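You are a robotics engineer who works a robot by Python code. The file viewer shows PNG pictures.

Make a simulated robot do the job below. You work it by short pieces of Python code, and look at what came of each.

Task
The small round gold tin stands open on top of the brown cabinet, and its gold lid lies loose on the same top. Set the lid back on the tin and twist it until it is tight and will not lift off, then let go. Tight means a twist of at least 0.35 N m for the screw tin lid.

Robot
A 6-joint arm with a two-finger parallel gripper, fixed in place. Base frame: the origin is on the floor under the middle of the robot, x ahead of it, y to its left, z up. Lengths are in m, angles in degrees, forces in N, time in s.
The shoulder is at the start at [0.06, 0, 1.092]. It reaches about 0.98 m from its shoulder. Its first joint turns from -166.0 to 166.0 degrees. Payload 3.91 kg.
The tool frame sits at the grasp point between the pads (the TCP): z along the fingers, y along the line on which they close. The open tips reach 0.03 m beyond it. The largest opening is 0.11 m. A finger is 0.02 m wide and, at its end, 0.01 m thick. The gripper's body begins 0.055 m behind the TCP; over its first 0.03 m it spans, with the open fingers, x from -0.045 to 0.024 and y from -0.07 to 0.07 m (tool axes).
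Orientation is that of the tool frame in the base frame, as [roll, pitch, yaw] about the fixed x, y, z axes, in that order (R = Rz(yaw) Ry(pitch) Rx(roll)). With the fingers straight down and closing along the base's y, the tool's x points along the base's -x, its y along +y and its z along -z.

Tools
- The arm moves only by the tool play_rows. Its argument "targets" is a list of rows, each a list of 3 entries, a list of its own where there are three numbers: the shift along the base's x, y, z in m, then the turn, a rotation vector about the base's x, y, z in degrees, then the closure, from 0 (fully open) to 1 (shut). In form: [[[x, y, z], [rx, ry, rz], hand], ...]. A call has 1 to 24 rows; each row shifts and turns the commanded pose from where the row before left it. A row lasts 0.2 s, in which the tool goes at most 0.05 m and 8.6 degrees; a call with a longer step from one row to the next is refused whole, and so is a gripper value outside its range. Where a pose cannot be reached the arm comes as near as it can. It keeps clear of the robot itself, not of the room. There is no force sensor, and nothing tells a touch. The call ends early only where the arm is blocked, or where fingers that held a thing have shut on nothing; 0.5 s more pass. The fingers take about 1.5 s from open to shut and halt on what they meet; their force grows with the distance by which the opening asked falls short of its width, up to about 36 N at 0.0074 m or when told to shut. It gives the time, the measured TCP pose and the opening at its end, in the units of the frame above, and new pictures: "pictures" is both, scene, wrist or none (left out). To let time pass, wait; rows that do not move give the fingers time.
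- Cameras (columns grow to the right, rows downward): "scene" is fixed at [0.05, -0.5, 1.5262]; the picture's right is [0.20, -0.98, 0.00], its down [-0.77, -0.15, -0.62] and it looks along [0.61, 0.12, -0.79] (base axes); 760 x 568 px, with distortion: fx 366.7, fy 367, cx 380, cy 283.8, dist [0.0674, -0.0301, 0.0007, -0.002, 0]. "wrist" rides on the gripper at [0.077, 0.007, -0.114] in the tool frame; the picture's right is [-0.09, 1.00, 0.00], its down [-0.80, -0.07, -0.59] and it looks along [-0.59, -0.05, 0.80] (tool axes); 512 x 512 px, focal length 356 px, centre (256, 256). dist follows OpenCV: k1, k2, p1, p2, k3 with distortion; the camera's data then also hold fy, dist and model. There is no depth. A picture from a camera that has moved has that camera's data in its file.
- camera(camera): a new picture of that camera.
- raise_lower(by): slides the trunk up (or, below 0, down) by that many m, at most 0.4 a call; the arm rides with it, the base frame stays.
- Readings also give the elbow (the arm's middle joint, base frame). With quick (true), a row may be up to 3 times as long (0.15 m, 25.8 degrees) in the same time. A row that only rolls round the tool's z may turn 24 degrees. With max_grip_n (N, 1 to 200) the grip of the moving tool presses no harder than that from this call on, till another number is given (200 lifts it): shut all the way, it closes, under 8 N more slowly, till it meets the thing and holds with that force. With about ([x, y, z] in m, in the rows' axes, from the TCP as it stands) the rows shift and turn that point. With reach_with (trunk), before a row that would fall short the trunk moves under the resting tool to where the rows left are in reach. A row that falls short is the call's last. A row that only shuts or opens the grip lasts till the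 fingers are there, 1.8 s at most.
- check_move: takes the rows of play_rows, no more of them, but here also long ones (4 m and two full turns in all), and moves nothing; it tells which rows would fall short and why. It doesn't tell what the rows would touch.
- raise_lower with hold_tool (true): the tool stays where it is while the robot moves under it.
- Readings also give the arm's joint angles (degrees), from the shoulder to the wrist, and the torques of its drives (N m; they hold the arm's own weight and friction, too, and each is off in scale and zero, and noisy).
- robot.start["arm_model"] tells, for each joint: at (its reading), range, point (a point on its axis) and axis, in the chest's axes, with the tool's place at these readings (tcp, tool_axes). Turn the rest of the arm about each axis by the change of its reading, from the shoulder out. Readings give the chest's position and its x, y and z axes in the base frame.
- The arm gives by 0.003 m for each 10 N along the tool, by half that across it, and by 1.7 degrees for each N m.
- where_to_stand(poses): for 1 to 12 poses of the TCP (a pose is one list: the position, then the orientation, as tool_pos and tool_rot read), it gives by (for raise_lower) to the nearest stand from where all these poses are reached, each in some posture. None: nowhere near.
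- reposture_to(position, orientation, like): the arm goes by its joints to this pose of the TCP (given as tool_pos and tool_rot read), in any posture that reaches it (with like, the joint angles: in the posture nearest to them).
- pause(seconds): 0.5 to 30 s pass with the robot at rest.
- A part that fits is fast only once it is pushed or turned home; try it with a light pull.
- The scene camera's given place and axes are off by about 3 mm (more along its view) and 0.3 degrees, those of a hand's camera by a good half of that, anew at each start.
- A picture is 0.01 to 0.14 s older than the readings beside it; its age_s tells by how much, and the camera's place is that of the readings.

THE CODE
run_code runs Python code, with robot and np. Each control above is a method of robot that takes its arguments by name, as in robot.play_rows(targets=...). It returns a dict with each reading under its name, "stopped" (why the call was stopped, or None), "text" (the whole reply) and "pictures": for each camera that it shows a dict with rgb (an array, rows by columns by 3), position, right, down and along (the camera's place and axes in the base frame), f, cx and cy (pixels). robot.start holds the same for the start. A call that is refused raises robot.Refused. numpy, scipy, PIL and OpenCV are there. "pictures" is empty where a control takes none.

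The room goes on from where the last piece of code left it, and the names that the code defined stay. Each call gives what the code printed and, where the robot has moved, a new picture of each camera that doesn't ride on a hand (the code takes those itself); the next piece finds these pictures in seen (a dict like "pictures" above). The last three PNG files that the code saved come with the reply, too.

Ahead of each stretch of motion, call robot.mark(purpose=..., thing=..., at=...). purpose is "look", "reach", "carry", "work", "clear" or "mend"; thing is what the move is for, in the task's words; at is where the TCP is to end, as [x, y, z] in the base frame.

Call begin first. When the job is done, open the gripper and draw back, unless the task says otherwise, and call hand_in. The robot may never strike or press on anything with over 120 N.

Request:
begin()

```text
The code runs in /workdir/runs/start0.
time_s: 0.0
tool_pos: [0.3958, -0.2312, 1.0743]
tool_rot: [-179.9, 0.0, -179.9]
opening: 0.1098
joint angles: [34.8, 8.4, 0.0, 120.4, 0.0, 51.2, -34.8]
joint torques: [-0.54, -12.52, 0.11, -7.59, 0.21, -0.06, 0.03]
elbow: [0.1413, -0.053, 1.4832]
trunk travel left (down, up): [-0.517, 0.093]
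chest position: [0.0011, 0.0001, 1.0914]
chest axes: [[1.0, 0.0003, -0.0001], [-0.0003, 1.0, 0.0], [0.0001, 0.0, 1.0]]
at 0 s; pictures: scene
```

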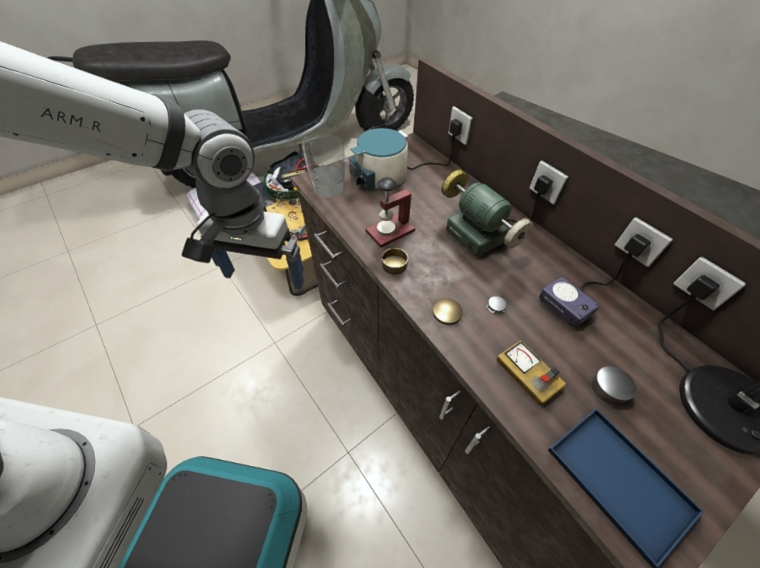

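```python
from PIL import Image
import cv2
print(robot.start.keys())
print(robot.start['arm_model'])
s=robot.camera(camera='scene'); w=robot.camera(camera='wrist')
S=s['pictures']['scene']; W=w['pictures']['wrist']
for P in (S,W): print({k:v for k,v in P.items() if k!='rgb'})
Image.fromarray(S['rgb'][215:355,350:530]).resize((1260,980),Image.BICUBIC).save('a.png')
Image.fromarray(W['rgb']).resize((1024,1024),Image.BICUBIC).save('b.png')
```

```text
dict_keys(['stopped', 'text', 'time_s', 'tool_pos', 'tool_rot', 'opening', 'joint angles', 'joint torques', 'elbow', 'trunk travel left (down, up)', 'chest position', 'chest axes', 'pictures', 'arm_model'])
{'at': [34.79, 8.38, 0.0, 120.4, 0.0, 51.22, -34.8], 'range': [[-164.0, 164.0], [-84.0, 118.0], [0.0, 0.0], [2.0, 147.0], [-164.0, 164.0], [-115.0, 115.0], [-172.0, 172.0]], 'point': [[0.0599, 0.0, -0.1598], [0.0599, 0.0, 0.0002], [0.0743, -0.01, 0.1189], [0.1385, -0.0546, 0.3904], [0.2338, -0.1208, 0.3457], [0.3949, -0.2327, 0.1881], [0.3949, -0.2327, 0.1181]], 'axis': [[0.0001, 0.0, -1.0], [0.5705, 0.8213, 0.0], [0.0, 0.0, 0.0], [0.5705, 0.8213, 0.0], [0.6403, -0.4448, -0.6263], [0.5705, 0.8213, 0.0], [0.0, 0.0, -1.0]], 'slides': [False, False, False, False, False, False, False], 'tcp': [0.3949, -0.2327, -0.0169], 'tool_axes': [[-1.0, -0.0003, 0.0], [-0.0003, 1.0, 0.0], [0.0, 0.0, -1.0]]}
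{'position': array([ 0.05  , -0.5   ,  1.5262]), 'right': array([ 0.1964, -0.9805,  0.    ]), 'down': array([-0.7707, -0.1544, -0.6183]), 'along': array([ 0.6062,  0.1214, -0.786 ]), 'f': 366.7, 'cx': 380.0, 'cy': 283.8, 'fy': 367.0, 'dist': array([ 0.0674, -0.0301,  0.0007, -0.002 ,  0.    ]), 'model': 'radial', 'age_s': 0.041}
{'position': array([ 0.318 , -0.2256,  1.1888]), 'right': array([ 8.870e-02,  9.961e-01, -1.000e-04]), 'down': array([ 0.8006, -0.0711,  0.595 ]), 'along': array([ 0.5927, -0.0528, -0.8037]), 'f': 355.9, 'cx': 256.0, 'cy': 256.0, 'age_s': 0.052}
at 0 s; pictures: a.png, b.png
```

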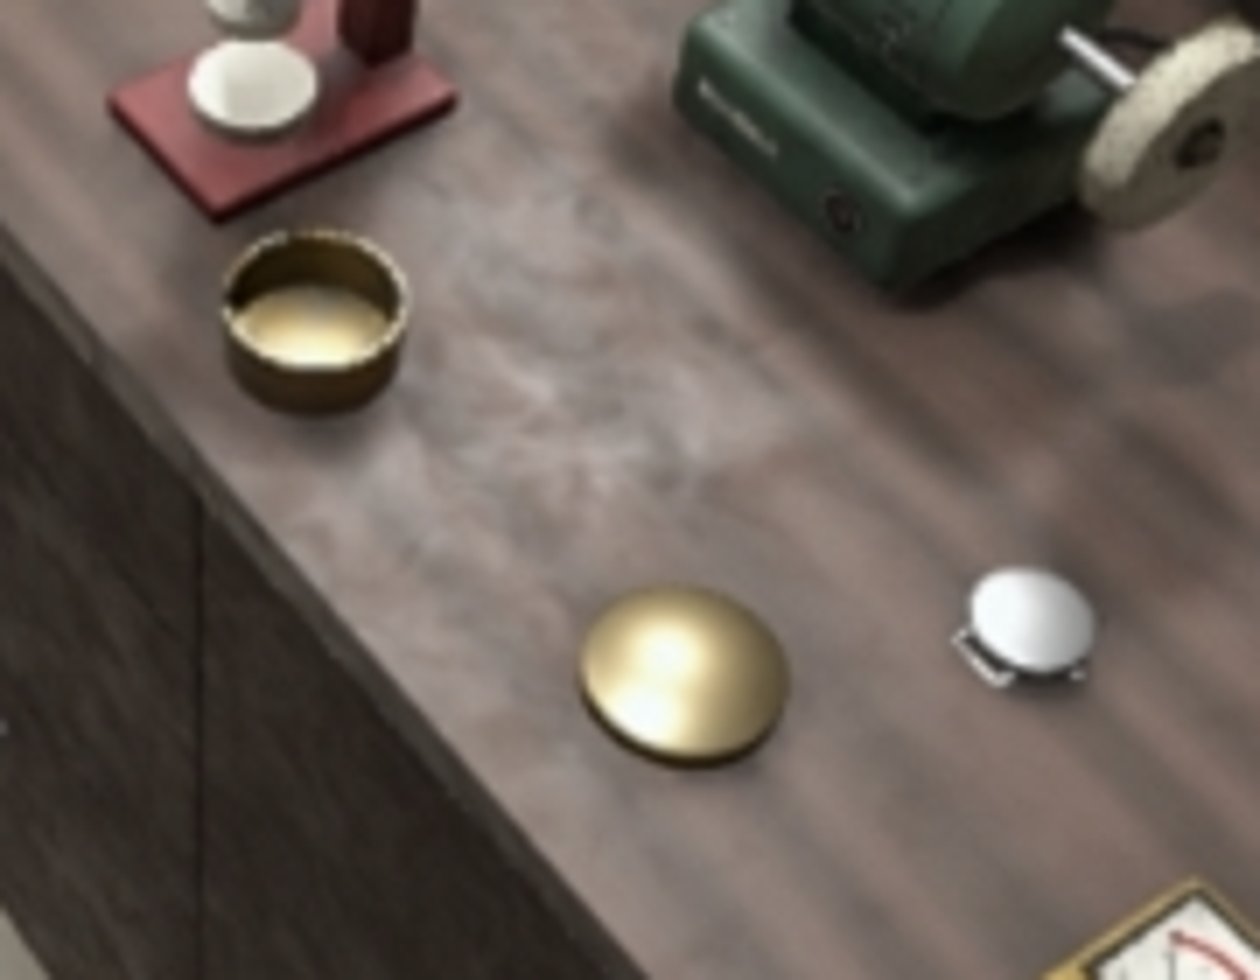

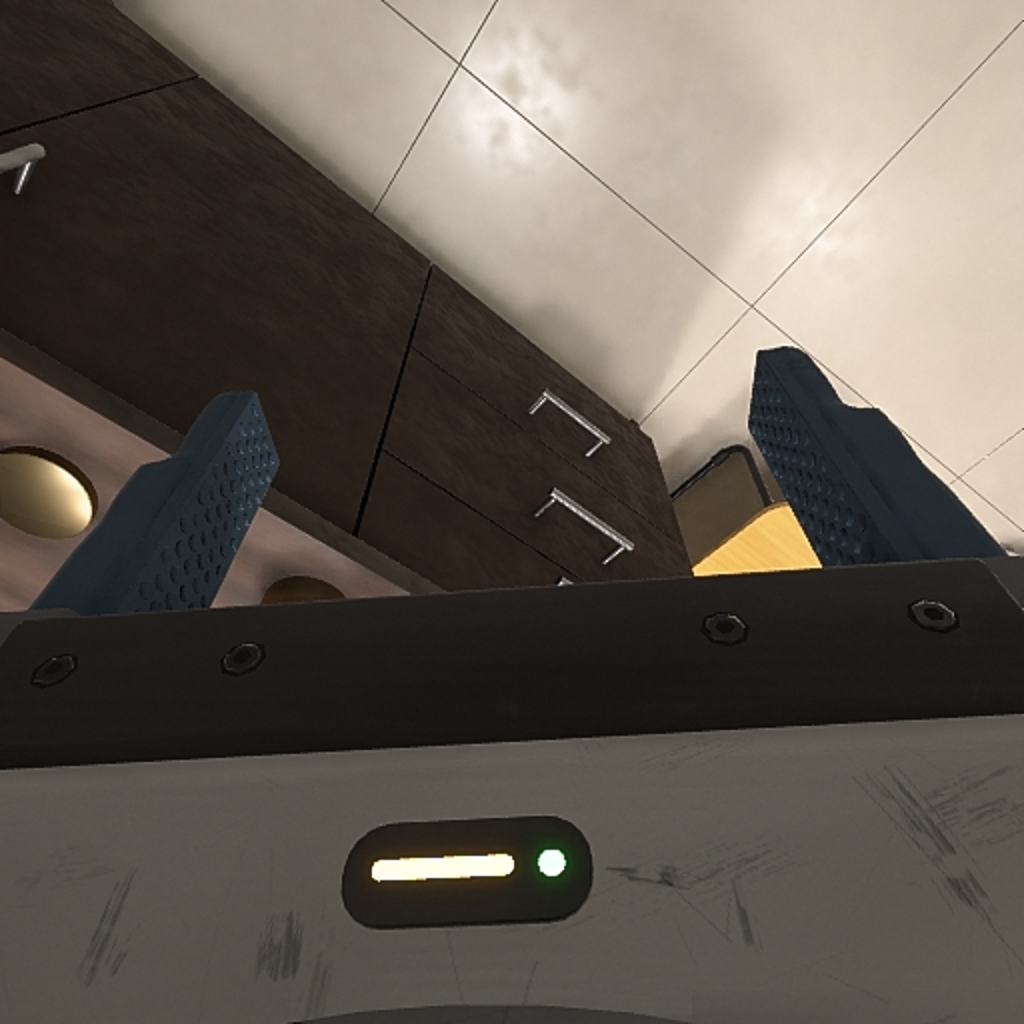

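```python
from scipy.spatial.transform import Rotation as Rot
from scipy.optimize import least_squares
def Kof(P): return np.array([[P['f'],0,P['cx']],[0,P.get('fy',P['f']),P['cy']],[0,0,1.]])
def Dof(P): return np.array(P.get('dist',np.zeros(5)),float)
def Rof(P): return np.array([P['right'],P['down'],P['along']])
def ray(P,u,v):
    p=cv2.undistortPoints(np.array([[[u,v]]],float),Kof(P),Dof(P))[0,0]
    d=Rof(P).T@np.array([p[0],p[1],1]); return d/np.linalg.norm(d)
def proj(P,X):
    X=np.atleast_2d(X).astype(float); c=(X-P['position'])@Rof(P).T
    return cv2.projectPoints(c,np.zeros(3),np.zeros(3),Kof(P),Dof(P))[0][:,0]
def atz(P,u,v,z):
    d=ray(P,u,v); return P['position']+d*(z-P['position'][2])/d[2]
def tri(*obs):
    A=np.zeros((3,3));b=np.zeros(3)
    for P,u,v in obs:
        d=ray(P,u,v);M=np.eye(3)-np.outer(d,d);A+=M;b+=M@P['position']
    X=np.linalg.solve(A,b); return X,[ (proj(P,X)[0]-[u,v]).round(1) for P,u,v in obs]
def crop(P,x0,y0,x1,y1,k,name,pts=None,gamma=1):
    a=P['rgb'][y0:y1,x0:x1]
    if gamma!=1: a=(255*(a/255.)**gamma).astype(np.uint8)
    a=cv2.resize(a,None,fx=k,fy=k,interpolation=cv2.INTER_CUBIC).copy()
    if pts is not None:
        for u,v in pts: cv2.circle(a,(int(round((u-x0+.5)*k-.5)),int(round((v-y0+.5)*k-.5))),1,(0,255,0),-1)
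    Image.fromarray(a).save(name)
print(tri((S,447.4,310.6),(W,19,247)))
print(tri((S,378.2,287.5),(W,178,267)))
crop(S,280,140,460,360,5,'a.png',gamma=.6)
crop(W,0,140,360,320,4,'b.png',gamma=.6)
```

```text
(array([ 0.55873866, -0.56058002,  0.80486984]), [array([0., 0.]), array([-0., -0.])])
(array([ 0.6439943 , -0.37710342,  0.74967493]), [array([ 0.4, -2.4]), array([-0.3, -4.3])])
at 0 s; pictures: a.png, b.png
```

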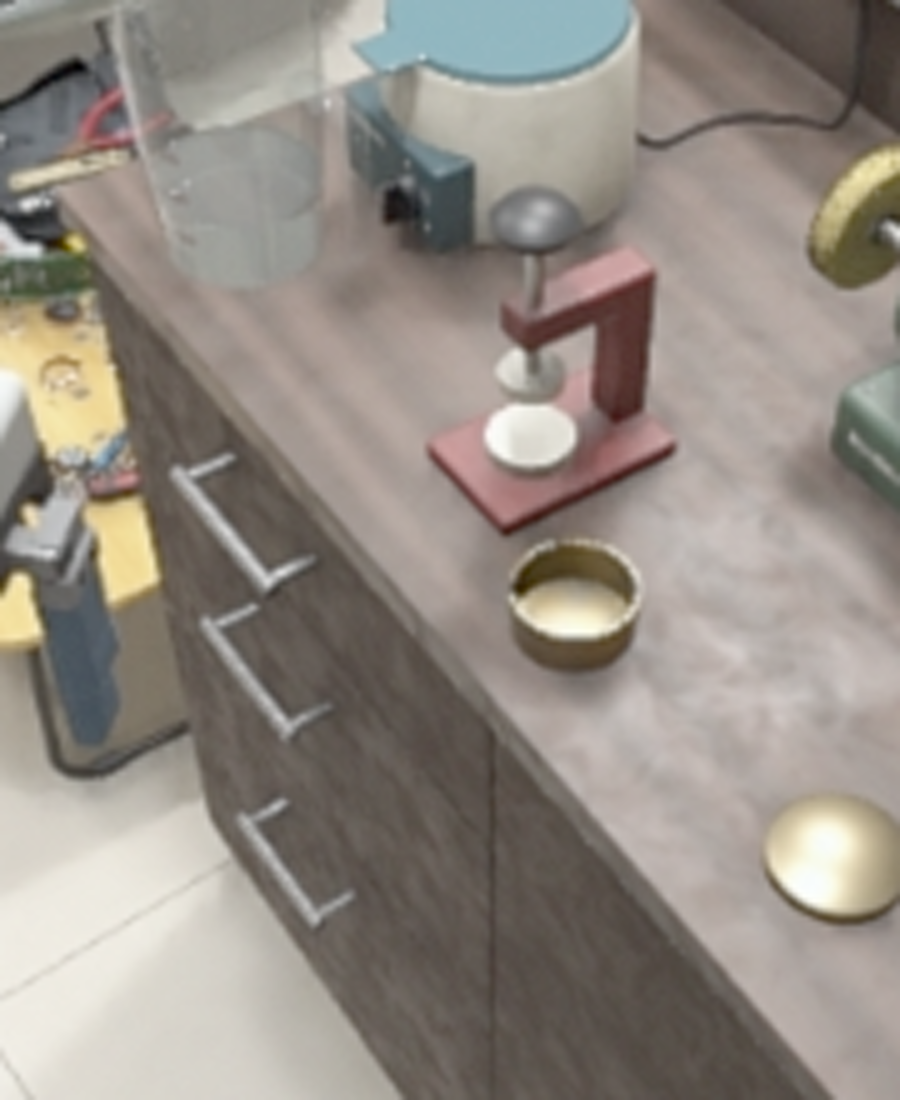

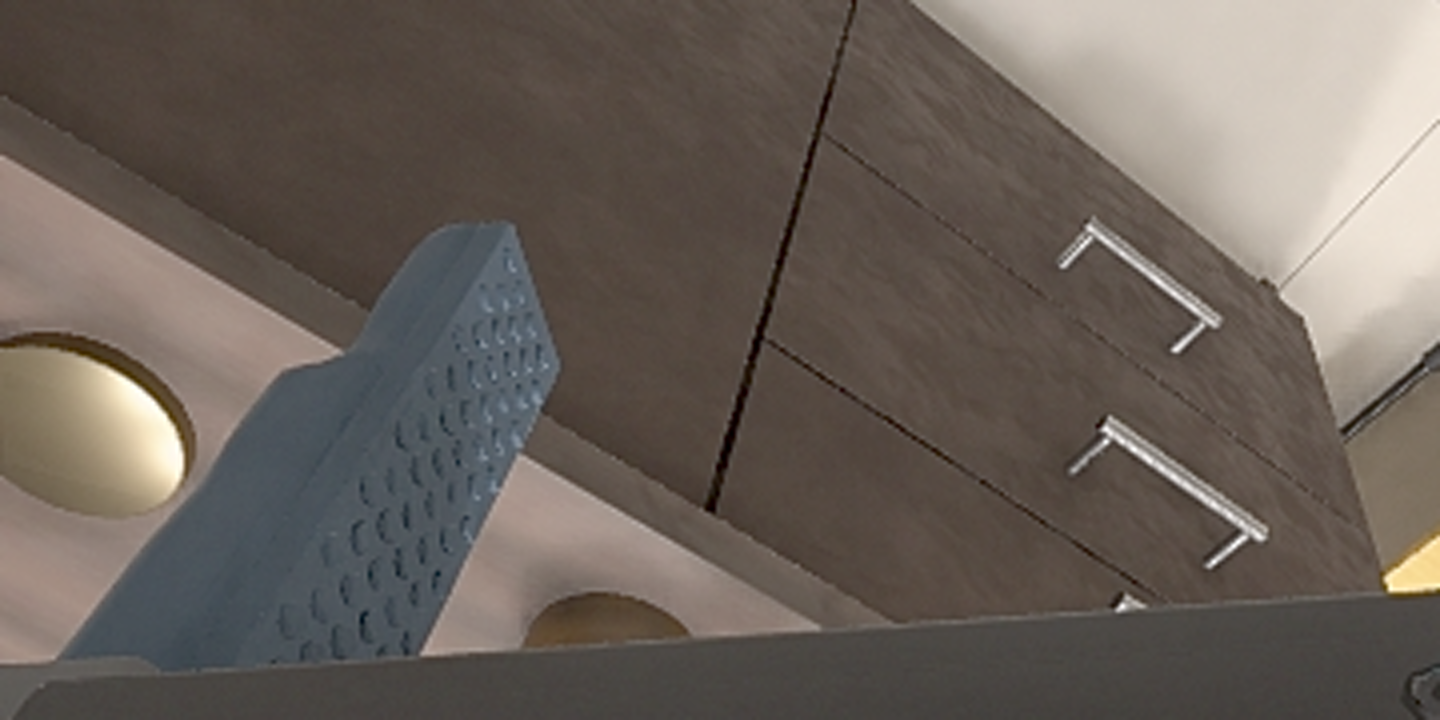

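```python
for z in (0.79,0.795,0.80):
    print(z,'tin front bottom',atz(S,394.5,273.5,z).round(4), atz(W,150,288,z).round(4),'anvil',atz(S,385.7,227.3,z+.02).round(3),'base corners',[atz(S,u,v,z+.008).round(3) for u,v in [(365.3,229.5),(380.7,245),(415,228.5)]])
    print('edge',atz(W,0,178.5,z).round(4),atz(W,205,297,z).round(4), atz(S,350,246.5,z).round(4),atz(S,292,178,z).round(4))
a=atz(S,385.7,227.3,.815)
for z in np.arange(.9,1.0,.01): print(round(z,2),atz(S,386.7,183.5,z).round(3),atz(S,406,192.5,z).round(3))
print('tin rim',[atz(S,394.5,257.3,z).round(4) for z in (.82,.825,.83)])
crop(S,160,170,330,310,7,'a.png',gamma=.7)
```

```text
0.79 tin front bottom [ 0.6588 -0.4167  0.79  ] [ 0.6573 -0.4148  0.79  ] anvil [ 0.804 -0.365  0.81 ] base corners [array([ 0.797, -0.308,  0.798]), array([ 0.745, -0.363,  0.798]), array([ 0.829, -0.446,  0.798])]
edge [ 0.4695 -0.5477  0.79  ] [ 0.6827 -0.3361  0.79  ] [ 0.7304 -0.279   0.79  ] [ 0.9921 -0.0187  0.79  ]
0.795 tin front bottom [ 0.6546 -0.4173  0.795 ] [ 0.6531 -0.4124  0.795 ] anvil [ 0.799 -0.366  0.815] base corners [array([ 0.791, -0.309,  0.803]), array([ 0.74 , -0.364,  0.803]), array([ 0.823, -0.447,  0.803])]
edge [ 0.4676 -0.5437  0.795 ] [ 0.6781 -0.3347  0.795 ] [ 0.7258 -0.2805  0.795 ] [ 0.9857 -0.0219  0.795 ]
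0.8 tin front bottom [ 0.6505 -0.4178  0.8   ] [ 0.6488 -0.41    0.8   ] anvil [ 0.794 -0.367  0.82 ] base corners [array([ 0.786, -0.31 ,  0.808]), array([ 0.736, -0.365,  0.808]), array([ 0.818, -0.447,  0.808])]
edge [ 0.4657 -0.5397  0.8   ] [ 0.6735 -0.3333  0.8   ] [ 0.7211 -0.282   0.8   ] [ 0.9793 -0.0252  0.8   ]
0.9 [ 0.881 -0.353  0.9  ] [ 0.853 -0.411  0.9  ]
0.91 [ 0.868 -0.355  0.91 ] [ 0.84  -0.412  0.91 ]
0.92 [ 0.854 -0.357  0.92 ] [ 0.827 -0.414  0.92 ]
0.93 [ 0.841 -0.36   0.93 ] [ 0.814 -0.415  0.93 ]
0.94 [ 0.828 -0.362  0.94 ] [ 0.802 -0.416  0.94 ]
0.95 [ 0.814 -0.364  0.95 ] [ 0.789 -0.418  0.95 ]
0.96 [ 0.801 -0.367  0.96 ] [ 0.776 -0.419  0.96 ]
0.97 [ 0.788 -0.369  0.97 ] [ 0.763 -0.421  0.97 ]
0.98 [ 0.775 -0.371  0.98 ] [ 0.75  -0.422  0.98 ]
0.99 [ 0.761 -0.374  0.99 ] [ 0.737 -0.423  0.99 ]
tin rim [array([ 0.6879, -0.4107,  0.82  ]), array([ 0.6833, -0.4113,  0.825 ]), array([ 0.6788, -0.4119,  0.83  ])]
at 0 s; pictures: a.png
```

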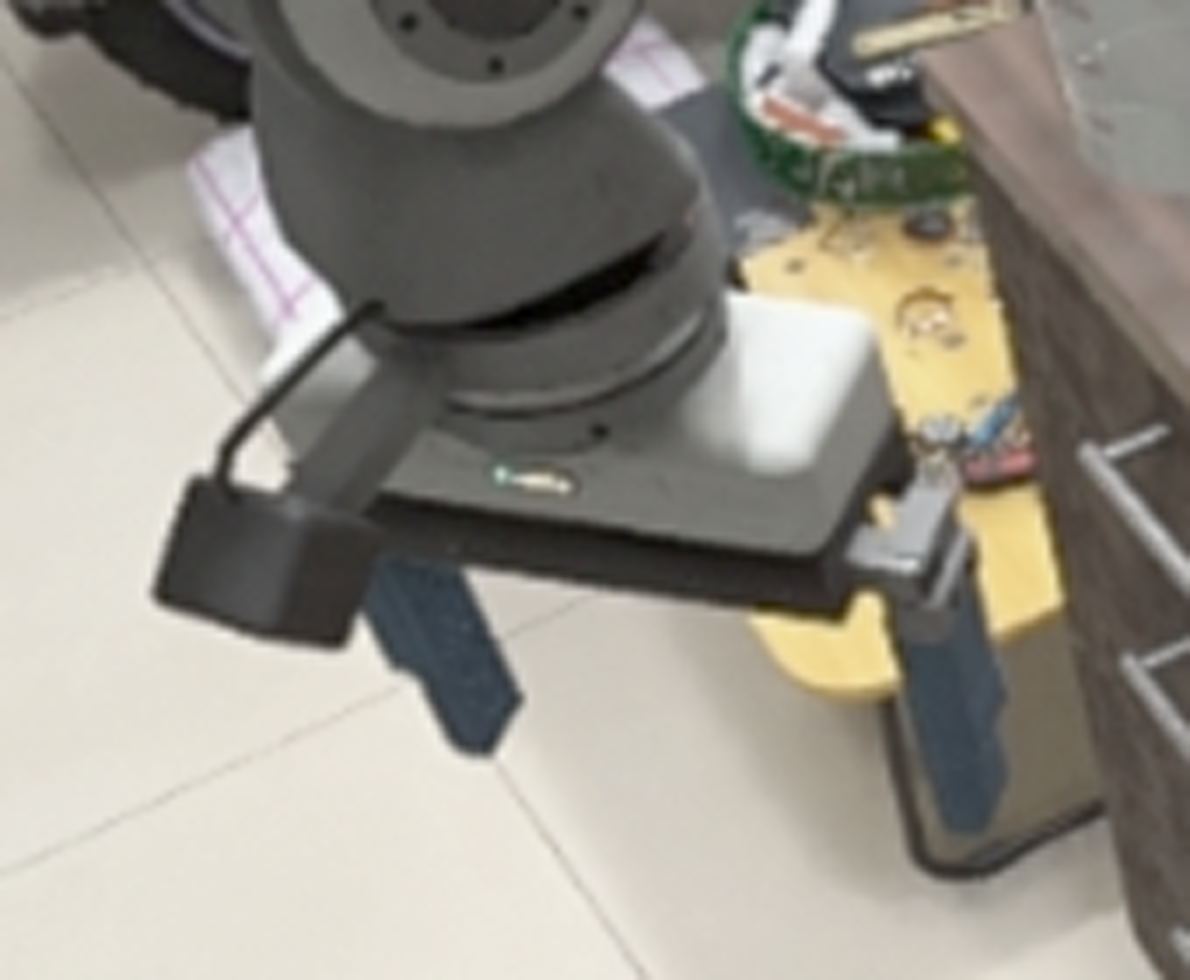

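```python
def Rtool(r): return Rot.from_euler('xyz',r['tool_rot'],degrees=True)
def Rdown(th): # th: direction of tool x in the base plane
    return Rot.from_euler('xyz',[180,0,th],degrees=True)
st=dict(p=np.array(robot.start['tool_pos'],float),th=180.1,g=0.0)
def ease(n,a=.3):
    t=(np.arange(n)+.5)/n; v=np.minimum(1,np.minimum(t,1-t)/a+.15); return v/v.sum()
def rows_to(p,th=None,g=None,n=None,via=None,frm=None):
    f=frm or st
    p=np.array(p,float); th=f['th'] if th is None else th; g=f['g'] if g is None else g
    s=np.r_[0,np.cumsum(ease(n))]
    c=[f['p']]+[np.array(v,float) for v in (via or [])]+[p]
    def bez(t):
        q=list(c)
        while len(q)>1: q=[(1-t)*a+t*b for a,b in zip(q,q[1:])]
        return q[0]
    pts=np.array([bez(t) for t in s])
    rows=[[ (pts[i+1]-pts[i]).tolist(),[0,0,float((th-f['th'])*(s[i+1]-s[i]))],float(f['g']+(g-f['g'])*s[i+1])] for i in range(n)]
    for r in rows: r[2]=min(1,max(0,r[2]))
    return rows,dict(p=p,th=th,g=g)
log=[]
def show(r):
    print(r['time_s'],'stop',r['stopped'],'pos',r['tool_pos'],'rot',r['tool_rot'],'open',r['opening'],'\n  q',r['joint angles'],'tq',r['joint torques'])
def play(rows,new,**k):
    r=robot.play_rows(targets=rows,**k); st.update(new); log.append((dict(st),r)); show(r); return r
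rows,new=rows_to([0.555,-0.55,0.97],th=294,g=0.1,n=18,via=[[0.5,-0.45,1.07]])
print(np.abs([r[1][2] for r in rows]).max(), max(np.linalg.norm(r[0]) for r in rows))
print(robot.check_move(targets=rows+[[[0.004,-0.01,-0.15],[0,0,0],0],[[0,0,0.07],[0,0,0],0],[[0.129,0.15,0.02],[0,0,18],0],[[0,0,-0.09],[0,0,0],0],[[0,0,0],[0,0,-130],0],[[0,0,0],[0,0,-130],0]])['text'])
# camera housing outline
Rt=Rtool(robot.start).as_matrix(); T=np.array(robot.start['tool_pos'])
pts=[T+Rt@np.array([x,0.007,z]) for x in (0.077,0.09,0.1,0.11) for z in (-0.10,-0.114,-0.13,-0.145)]
crop(S,170,210,240,280,12,'a.png',pts=proj(S,pts),gamma=.6)
```

```text
8.06107470511141 0.030626596421287938
every row is in reach
at 0 s; pictures: scene, a.png
```

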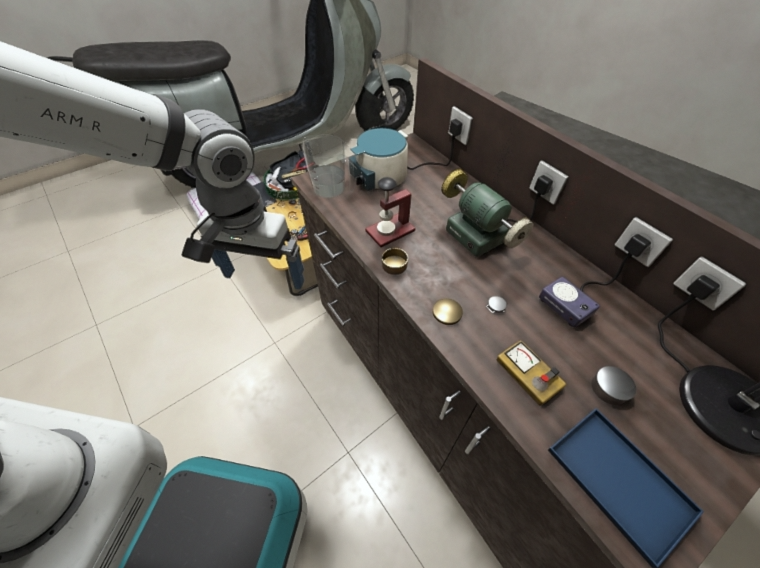

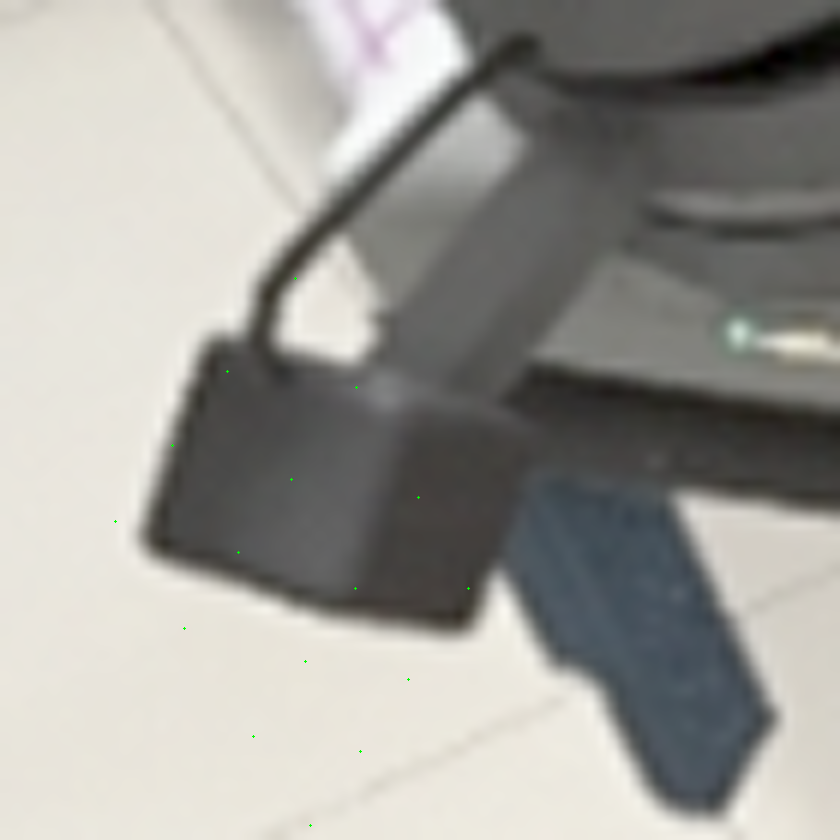

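```python
robot.mark(purpose='reach',thing='gold lid',at=[0.559,-0.561,0.823])
r=play(rows,new,pictures='both')
W1=r['pictures']['wrist'];S1=r['pictures']['scene']
crop(W1,0,0,512,512,2,'b.png')
```

```text
4.1 stop None pos [0.5546, -0.5537, 0.9698] rot [179.9, 0.2, -66.1] open 0.1002 
  q [48.2, 63.8, 0.0, 41.1, -0.1, 75.3, -162.0] tq [-0.43, -28.81, 0.27, -8.64, 0.21, -0.18, 0.06]
at 4 s; pictures: scene, b.png
```

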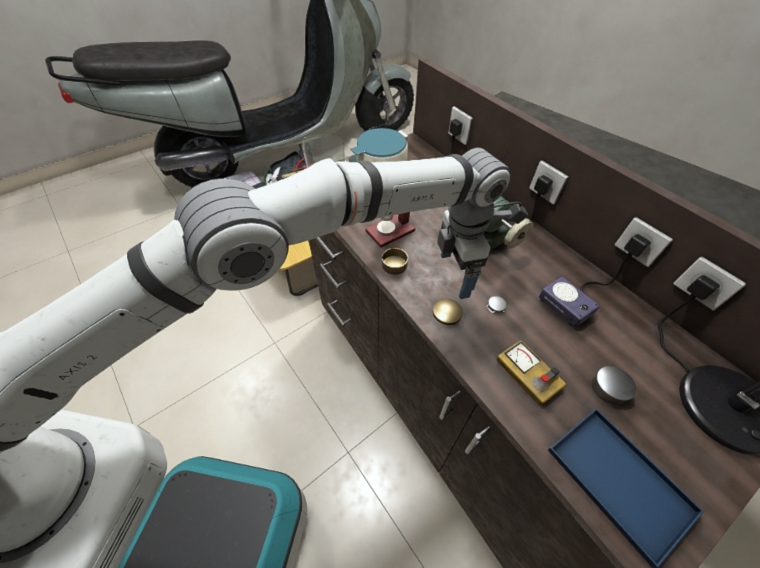

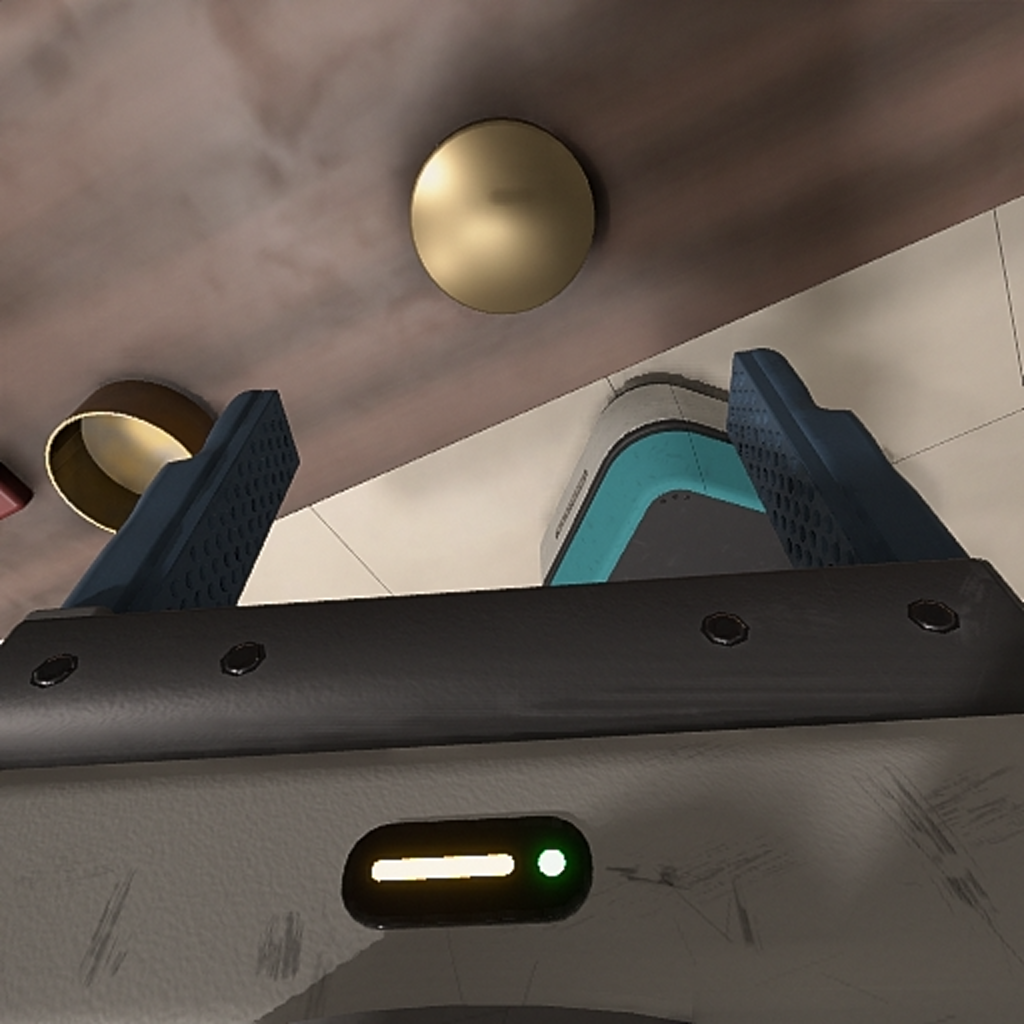

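```python
am=robot.start['arm_model']
def fk(r,full=False):
    q=np.array(r['joint angles'])-am['at']; Rm=np.eye(3); t=np.zeros(3); ax=[];pt=[]
    for i in range(7):
        a=np.array(am['axis'][i]);p=np.array(am['point'][i])
        ax.append(Rm@a);pt.append(Rm@p+t)
        Ri=Rot.from_rotvec(a*np.radians(q[i])).as_matrix()
        t=t+Rm@(p-Ri@p);Rm=Rm@Ri
    X=Rm@np.array(am['tcp'])+t
    if full: return X,np.array(ax),np.array(pt)
    return np.array(r['chest axes']).T@X+r['chest position']
print(fk(r),r['chest position'],r['chest axes'])
r2=robot.camera(camera='wrist'); print(r2['text']); print(W1['position'],r2['pictures']['wrist']['position'])
W1b=r2['pictures']['wrist']
crop(W1b,195,50,310,165,8,'a.png',gamma=.7)
crop(W1b,10,180,120,280,9,'b.png',gamma=.7)
crop(W,0,210,70,280,12,'c.png',gamma=.7)
```

```text
[ 0.55560613 -0.55329983  0.97065223] [0.0011, 0.0001, 1.0914] [[1.0, 0.0002, -0.0001], [-0.0002, 1.0, -0.0001], [0.0001, 0.0001, 1.0]]
taken
[ 0.5816 -0.6263  1.0847] [ 0.5816 -0.6263  1.0847]
at 4 s; pictures: a.png, b.png, c.png
```

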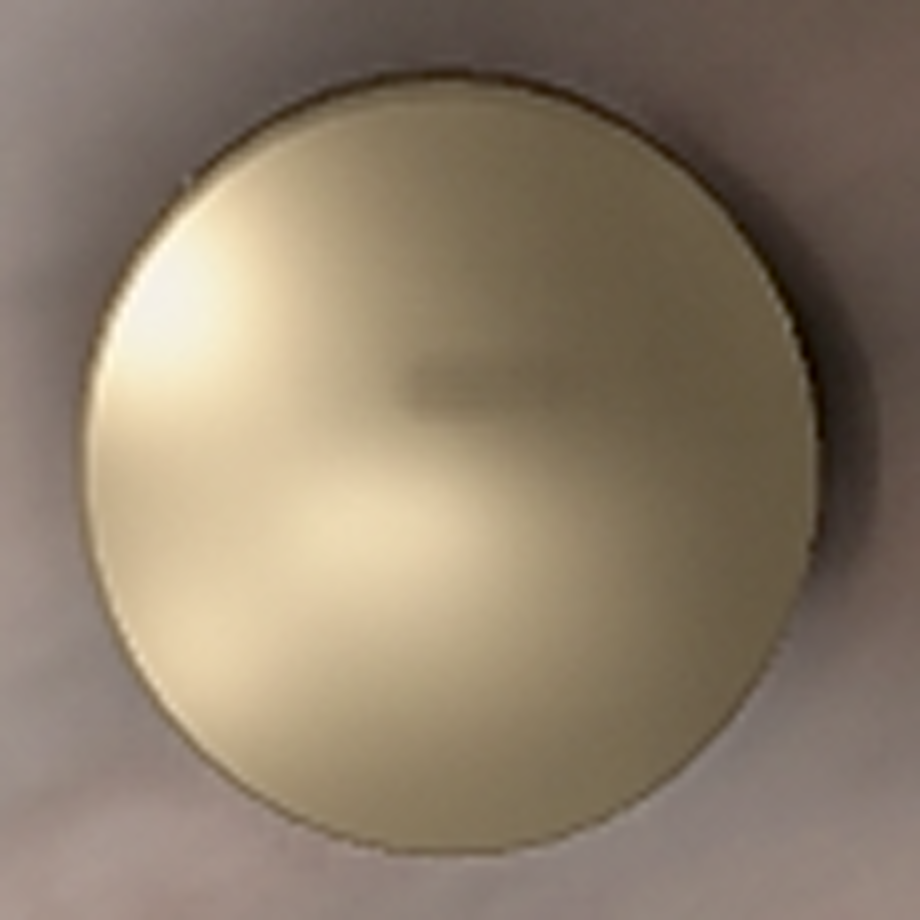

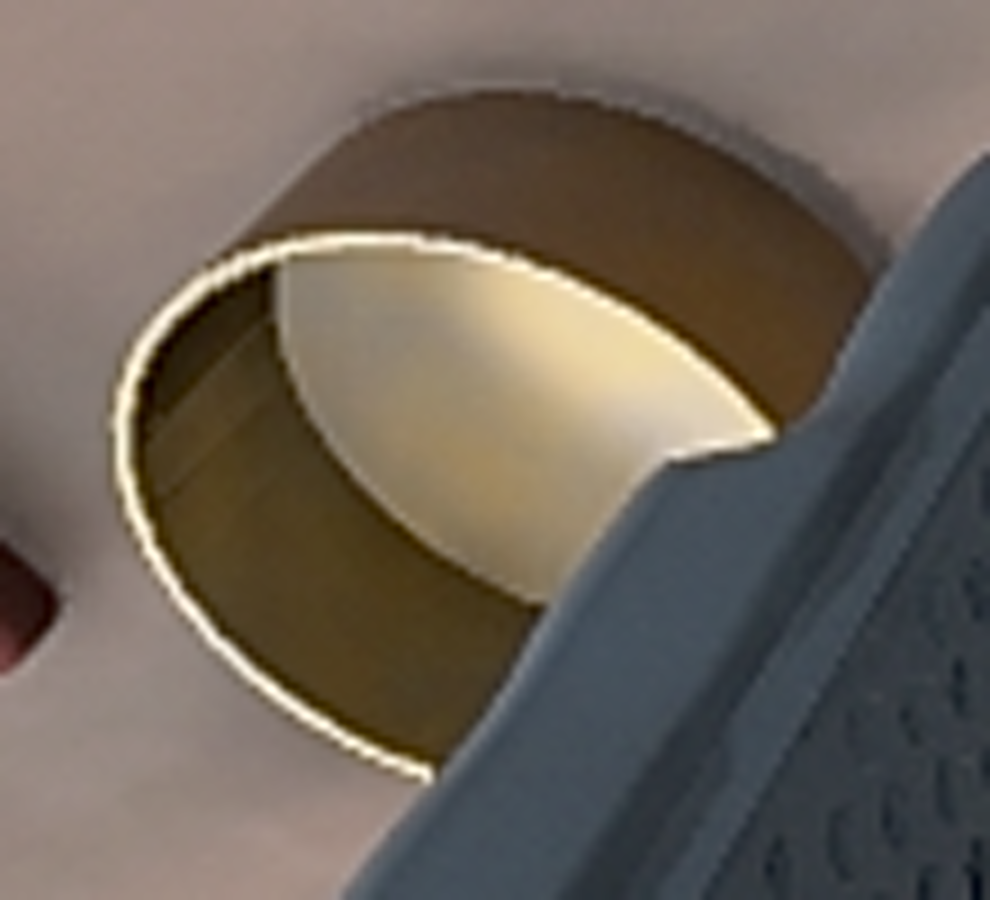

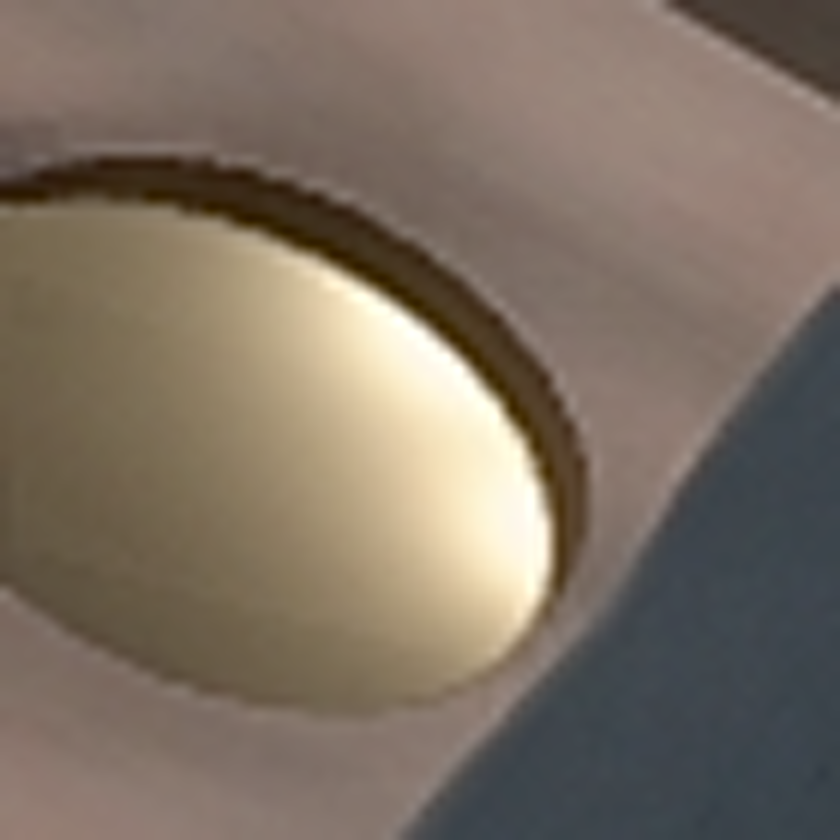

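```python
def cp(pts,x0,y0,k): return [((u+.5)/k-.5+x0,(v+.5)/k-.5+y0) for u,v in pts]
lidW1=cp([(450,86),(600,113),(720,207),(795,335),(819,470),(790,630),(700,765),(580,836),(450,856),(300,823),(180,725),(105,590),(84,460),(108,320),(190,195),(310,113)],195,50,8)
lidW0t=cp([(10,205),(100,198),(200,214),(300,250),(400,312),(480,390),(535,470),(555,550),(530,630),(460,692)],0,210,12)
lidW0b=cp([(80,162),(160,155),(260,172),(360,212),(460,283),(540,370),(585,460)],0,210,12)
tinW1t=cp([(760,425),(680,350),(560,280),(440,245),(350,240),(250,258),(170,315),(125,400),(130,500),(180,598),(260,682),(350,742),(420,772)],10,180,9)
tinW1b=cp([(400,113),(480,91),(560,92),(650,114),(740,160),(820,225),(865,280)],10,180,9)
tinW0b=cp([(535,625),(560,602),(600,592),(650,603),(685,630)],0,140,4)
tinSt=cp([(228,298),(250,254),(320,231),(385,258),(405,300),(380,347),(315,368),(252,348)],350,215,7)
lidSt=cp([(581,665),(610,722),(690,758),(765,730),(790,680),(760,617),(610,610)],350,215,7)
def cres(P,pts,c,z,rad,off=0): return [np.linalg.norm(atz(P,u+off,v+off,z)[:2]-c)-rad for u,v in pts]
def fitc(P,pts,z,off=0):
    X=np.array([atz(P,u+off,v+off,z)[:2] for u,v in pts])
    f=least_squares(lambda p:np.linalg.norm(X-p[:2],axis=1)-p[2],[*X.mean(0),.03]); return f.x.round(4),round(f.fun.std(),5)
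for off in (0,.5):
  def F(p):
    lc=p[0:2];lr=p[2];lz=p[3];zt=p[4];tc=p[5:7];tr=p[7];tz=p[8]
    return np.r_[cres(W1b,lidW1,lc,lz,lr,off),cres(W,lidW0t,lc,lz,lr,off),cres(W,lidW0b,lc,zt,lr,off),cres(W1b,tinW1t,tc,tz,tr-.0008,off),cres(W1b,tinW1b,tc,zt,tr,off),cres(W,tinW0b,tc,zt,tr,off)]
  f=least_squares(F,[.56,-.56,.035,.8,.79,.688,-.411,.033,.82]);print(off,f.x.round(4),f.fun.std())
for z in (.795,.8,.805): print(z,fitc(W1b,lidW1,z),fitc(W,lidW0t,z),fitc(S,lidSt,z))
for z in (.815,.82,.825): print(z,fitc(W1b,tinW1t,z),fitc(S,tinSt,z))
for z in (.785,.79,.795):
    a,b=atz(W1b,511,98.3,z),atz(W1b,156,253,z); n=np.cross(b-a,[0,0,1]);n/=np.linalg.norm(n)
    print(z,[(round((atz(P,u,v,z)-a)@n,4)) for P,u,v in [(W,0,178.5),(W,204.5,297),(S,350,246.5)]])
```

```text
0 [ 0.5597 -0.5585  0.0342  0.8092  0.8006  0.6823 -0.4115  0.033   0.8302] 0.0010910202086043342
0.5 [ 0.5597 -0.5581  0.0342  0.8096  0.8011  0.6822 -0.4113  0.0329  0.8303] 0.0007704507111045273
0.795 (array([ 0.5602, -0.5542,  0.0359]), np.float64(0.00021)) (array([ 0.5674, -0.5726,  0.0359]), np.float64(0.00019)) (array([ 0.5669, -0.5616,  0.0351]), np.float64(0.00065))
0.8 (array([ 0.5606, -0.5555,  0.0352]), np.float64(0.00021)) (array([ 0.5642, -0.5682,  0.0355]), np.float64(0.00018)) (array([ 0.5633, -0.5612,  0.0349]), np.float64(0.00065))
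0.805 (array([ 0.5609, -0.5567,  0.0346]), np.float64(0.00021)) (array([ 0.5611, -0.5638,  0.035 ]), np.float64(0.00018)) (array([ 0.5598, -0.5608,  0.0346]), np.float64(0.00064))
0.815 (array([ 0.6886, -0.3988,  0.0342]), np.float64(9e-05)) (array([ 0.6928, -0.4105,  0.0337]), np.float64(0.00064))
0.82 (array([ 0.6866, -0.403 ,  0.0336]), np.float64(9e-05)) (array([ 0.6883, -0.4111,  0.0335]), np.float64(0.00063))
0.825 (array([ 0.6846, -0.4072,  0.0329]), np.float64(9e-05)) (array([ 0.6838, -0.4117,  0.0333]), np.float64(0.00063))
0.785 [np.float64(0.0193), np.float64(0.0212), np.float64(0.012)]
0.79 [np.float64(0.0126), np.float64(0.0144), np.float64(0.0073)]
0.795 [np.float64(0.0059), np.float64(0.0077), np.float64(0.0026)]
at 4 s; pictures: none, as the robot has not moved
```

```python
st['p']=np.array([0.555,-0.5533,0.97])
rows,new=rows_to([0.561,-0.558,0.865],g=0.18,n=6)
r=play(rows,new,pictures='both');print(fk(r))
W2=robot.camera(camera='wrist')['pictures']['wrist'];S2=r['pictures']['scene']
crop(W2,100,90,420,330,4,'b.png',gamma=.7)
crop(S2,410,250,500,340,10,'a.png',gamma=.7)
```

```text
5.7 stop None pos [0.5616, -0.5565, 0.8653] rot [179.8, 0.2, -66.2] open 0.0906 
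  q [48.0, 72.7, 0.0, 39.5, -0.1, 68.1, -161.8] tq [-0.7, -29.73, 0.26, -8.54, 0.23, -0.11, 0.04]
[ 0.5621424  -0.55665155  0.86445853]
at 6 s; pictures: scene, b.png, a.png
```

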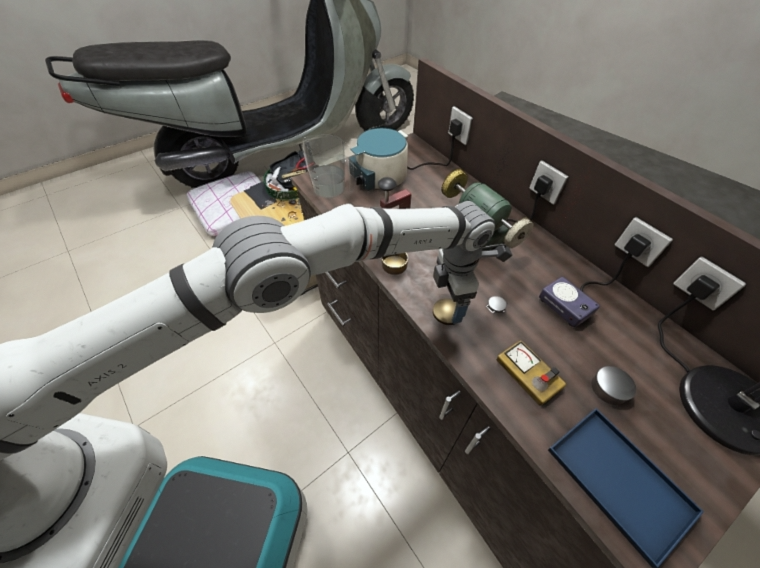

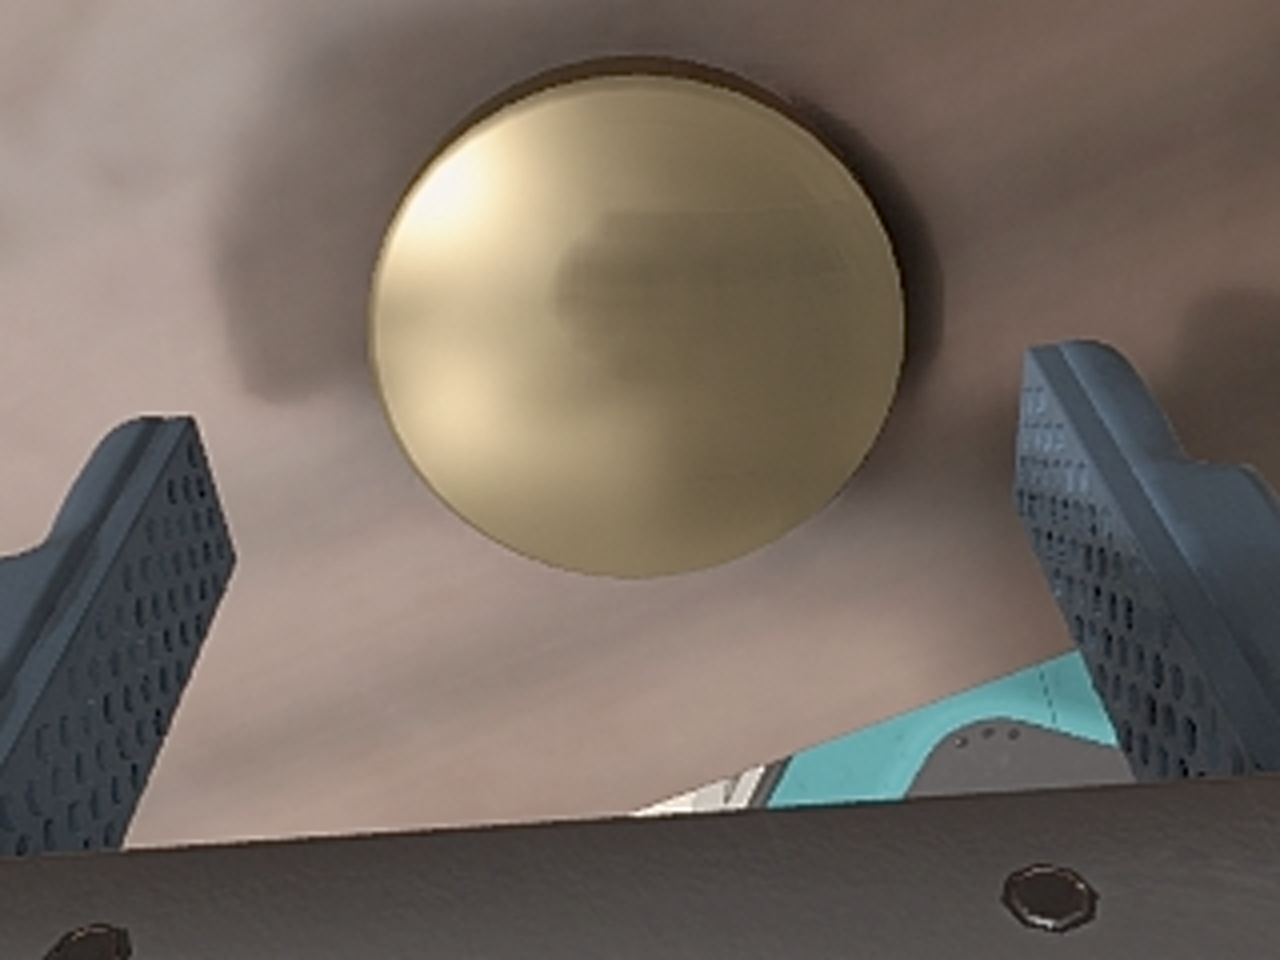

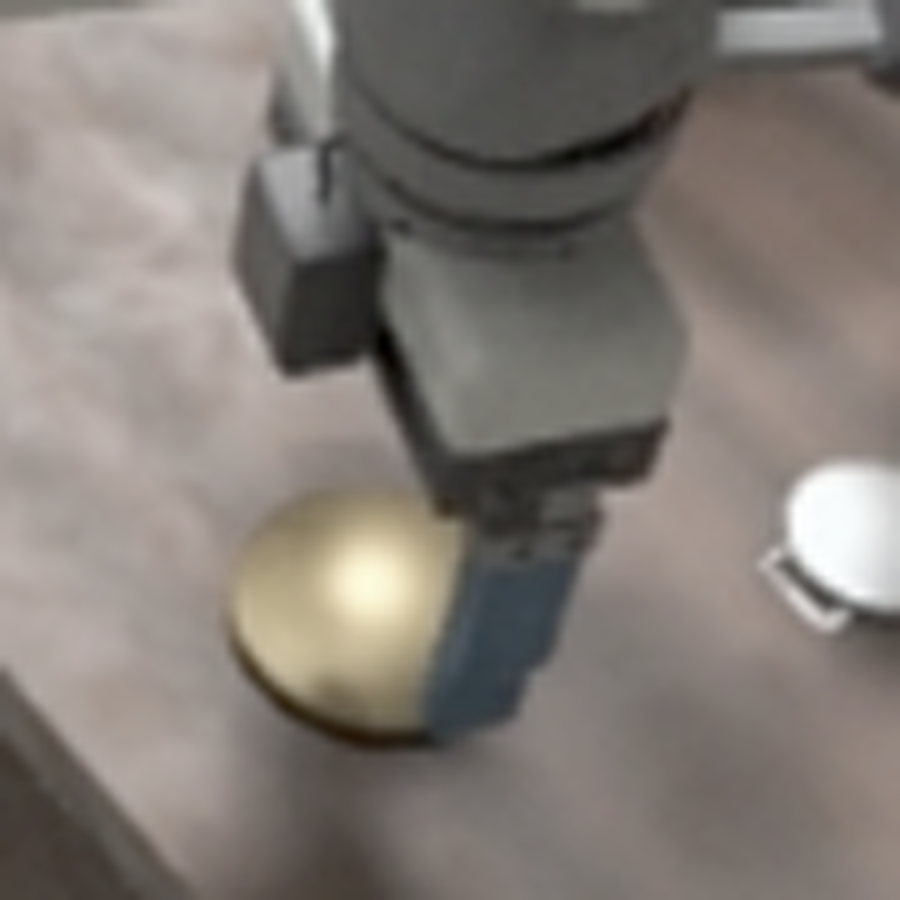

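```python
lidW2=cp([(635,74),(740,94),(830,153),(885,235),(905,320),(880,430),(810,517),(720,566),(635,578),(530,558),(440,495),(385,410),(371,320),(392,235),(450,148),(540,91)],100,90,4)
lidW2b=cp([(550,71),(635,56),(720,68)],100,90,4)
for z in (.8,.805,.81,.815): print(z,fitc(W1b,lidW1,z,.5),fitc(W2,lidW2,z,.5))
def F(p):
    lc=p[0:2];lr=p[2];lz=p[3];zt=p[4];tc=p[5:7];tr=p[7];tz=p[8];off=.5
    return np.r_[cres(W2,lidW2,lc,lz,lr,off),cres(W2,lidW2b,lc,zt,lr,off),cres(W1b,lidW1,lc,lz,lr,off),cres(W,lidW0t,lc,lz,lr,off),cres(W,lidW0b,lc,zt,lr,off),cres(W1b,tinW1t,tc,tz,tr-.0008,off),cres(W1b,tinW1b,tc,zt,tr,off),cres(W,tinW0b,tc,zt,tr,off)]
f=least_squares(F,[.56,-.56,.035,.8,.79,.688,-.411,.033,.82]);print(f.x.round(4),f.fun.std())
T=np.array(r['tool_pos']);Rt=Rtool(r).as_matrix()
for u,v in cp([(193,417),(237,556),(1028,348),(1015,490)],100,90,4):
    print((Rt.T@(atz(W2,u+.5,v+.5,T[2]-.03)-T)).round(4))
for z in (.795,.8,.805):
    a,b=atz(W1b,511,98.3,z),atz(W1b,156,253,z); n=np.cross(b-a,[0,0,1]);n/=np.linalg.norm(n)
    print(z,[(round((atz(P,u,v,z)-a)@n,4)) for P,u,v in [(W,0,178.5),(W,204.5,297),(S,350,246.5),(W2,*cp([(1078,650)],100,90,4)[0])]])
```

```text
0.8 (array([ 0.5601, -0.5552,  0.0353]), np.float64(0.00022)) (array([ 0.5581, -0.5522,  0.0359]), np.float64(0.00018))
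0.805 (array([ 0.5605, -0.5565,  0.0347]), np.float64(0.00022)) (array([ 0.5589, -0.5543,  0.0349]), np.float64(0.00017))
0.81 (array([ 0.5608, -0.5577,  0.0341]), np.float64(0.00021)) (array([ 0.5597, -0.5564,  0.0339]), np.float64(0.00017))
0.815 (array([ 0.5612, -0.559 ,  0.0334]), np.float64(0.00021)) (array([ 0.5605, -0.5586,  0.0329]), np.float64(0.00016))
[ 0.5596 -0.5573  0.034   0.8102  0.8015  0.682  -0.4114  0.033   0.8304] 0.0008144617163356812
[ 0.0077 -0.0477  0.0298]
[-0.0107 -0.0474  0.0299]
[0.0078 0.0445 0.0301]
[-0.0098  0.0444  0.0302]
0.795 [np.float64(0.0059), np.float64(0.0077), np.float64(0.0026), np.float64(-0.0027)]
0.8 [np.float64(-0.0008), np.float64(0.001), np.float64(-0.0021), np.float64(-0.001)]
0.805 [np.float64(-0.0075), np.float64(-0.0057), np.float64(-0.0068), np.float64(0.0006)]
at 6 s; pictures: none, as the robot has not moved
```

```python
st['p']=np.array([0.5616,-0.557,0.865])
robot.mark(purpose='reach',thing='gold lid',at=[0.5592,-0.5574,0.8318])
rows,new=rows_to([0.5592,-0.5574,0.8318],g=0.22,n=5)
r=play(rows,new,pictures='wrist');print(fk(r))
W3=r['pictures']['wrist']
r=play([[[0,0,0],[0,0,0],1.0]],dict(g=1.0),pictures='both',max_grip_n=25);print(fk(r))
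W4=r['pictures']['wrist'];S4=r['pictures']['scene'];r4=r
crop(W3,100,90,420,330,4,'a.png',gamma=.7)
crop(W4,100,90,420,330,4,'b.png',gamma=.7)
crop(S4,410,250,500,340,10,'c.png',gamma=.7)
```

```text
7.3 stop None pos [0.5582, -0.5581, 0.8317] rot [-179.7, 0.1, -66.2] open 0.0847 
  q [48.3, 75.0, 0.0, 39.8, 0.4, 65.3, -162.3] tq [-0.65, -29.88, 0.11, -8.15, 0.2, -0.14, 0.04]
[ 0.55950376 -0.55716077  0.83258834]
8.4 stop None pos [0.5579, -0.5582, 0.8322] rot [-179.8, -0.2, -66.2] open 0.0684 
  q [48.3, 74.6, 0.0, 40.7, 0.1, 64.4, -162.1] tq [-0.44, -28.06, 0.19, -7.62, 0.11, 0.08, 0.05]
[ 0.55854823 -0.55747633  0.83250854]
at 8 s; pictures: scene, a.png, b.png, c.png
```

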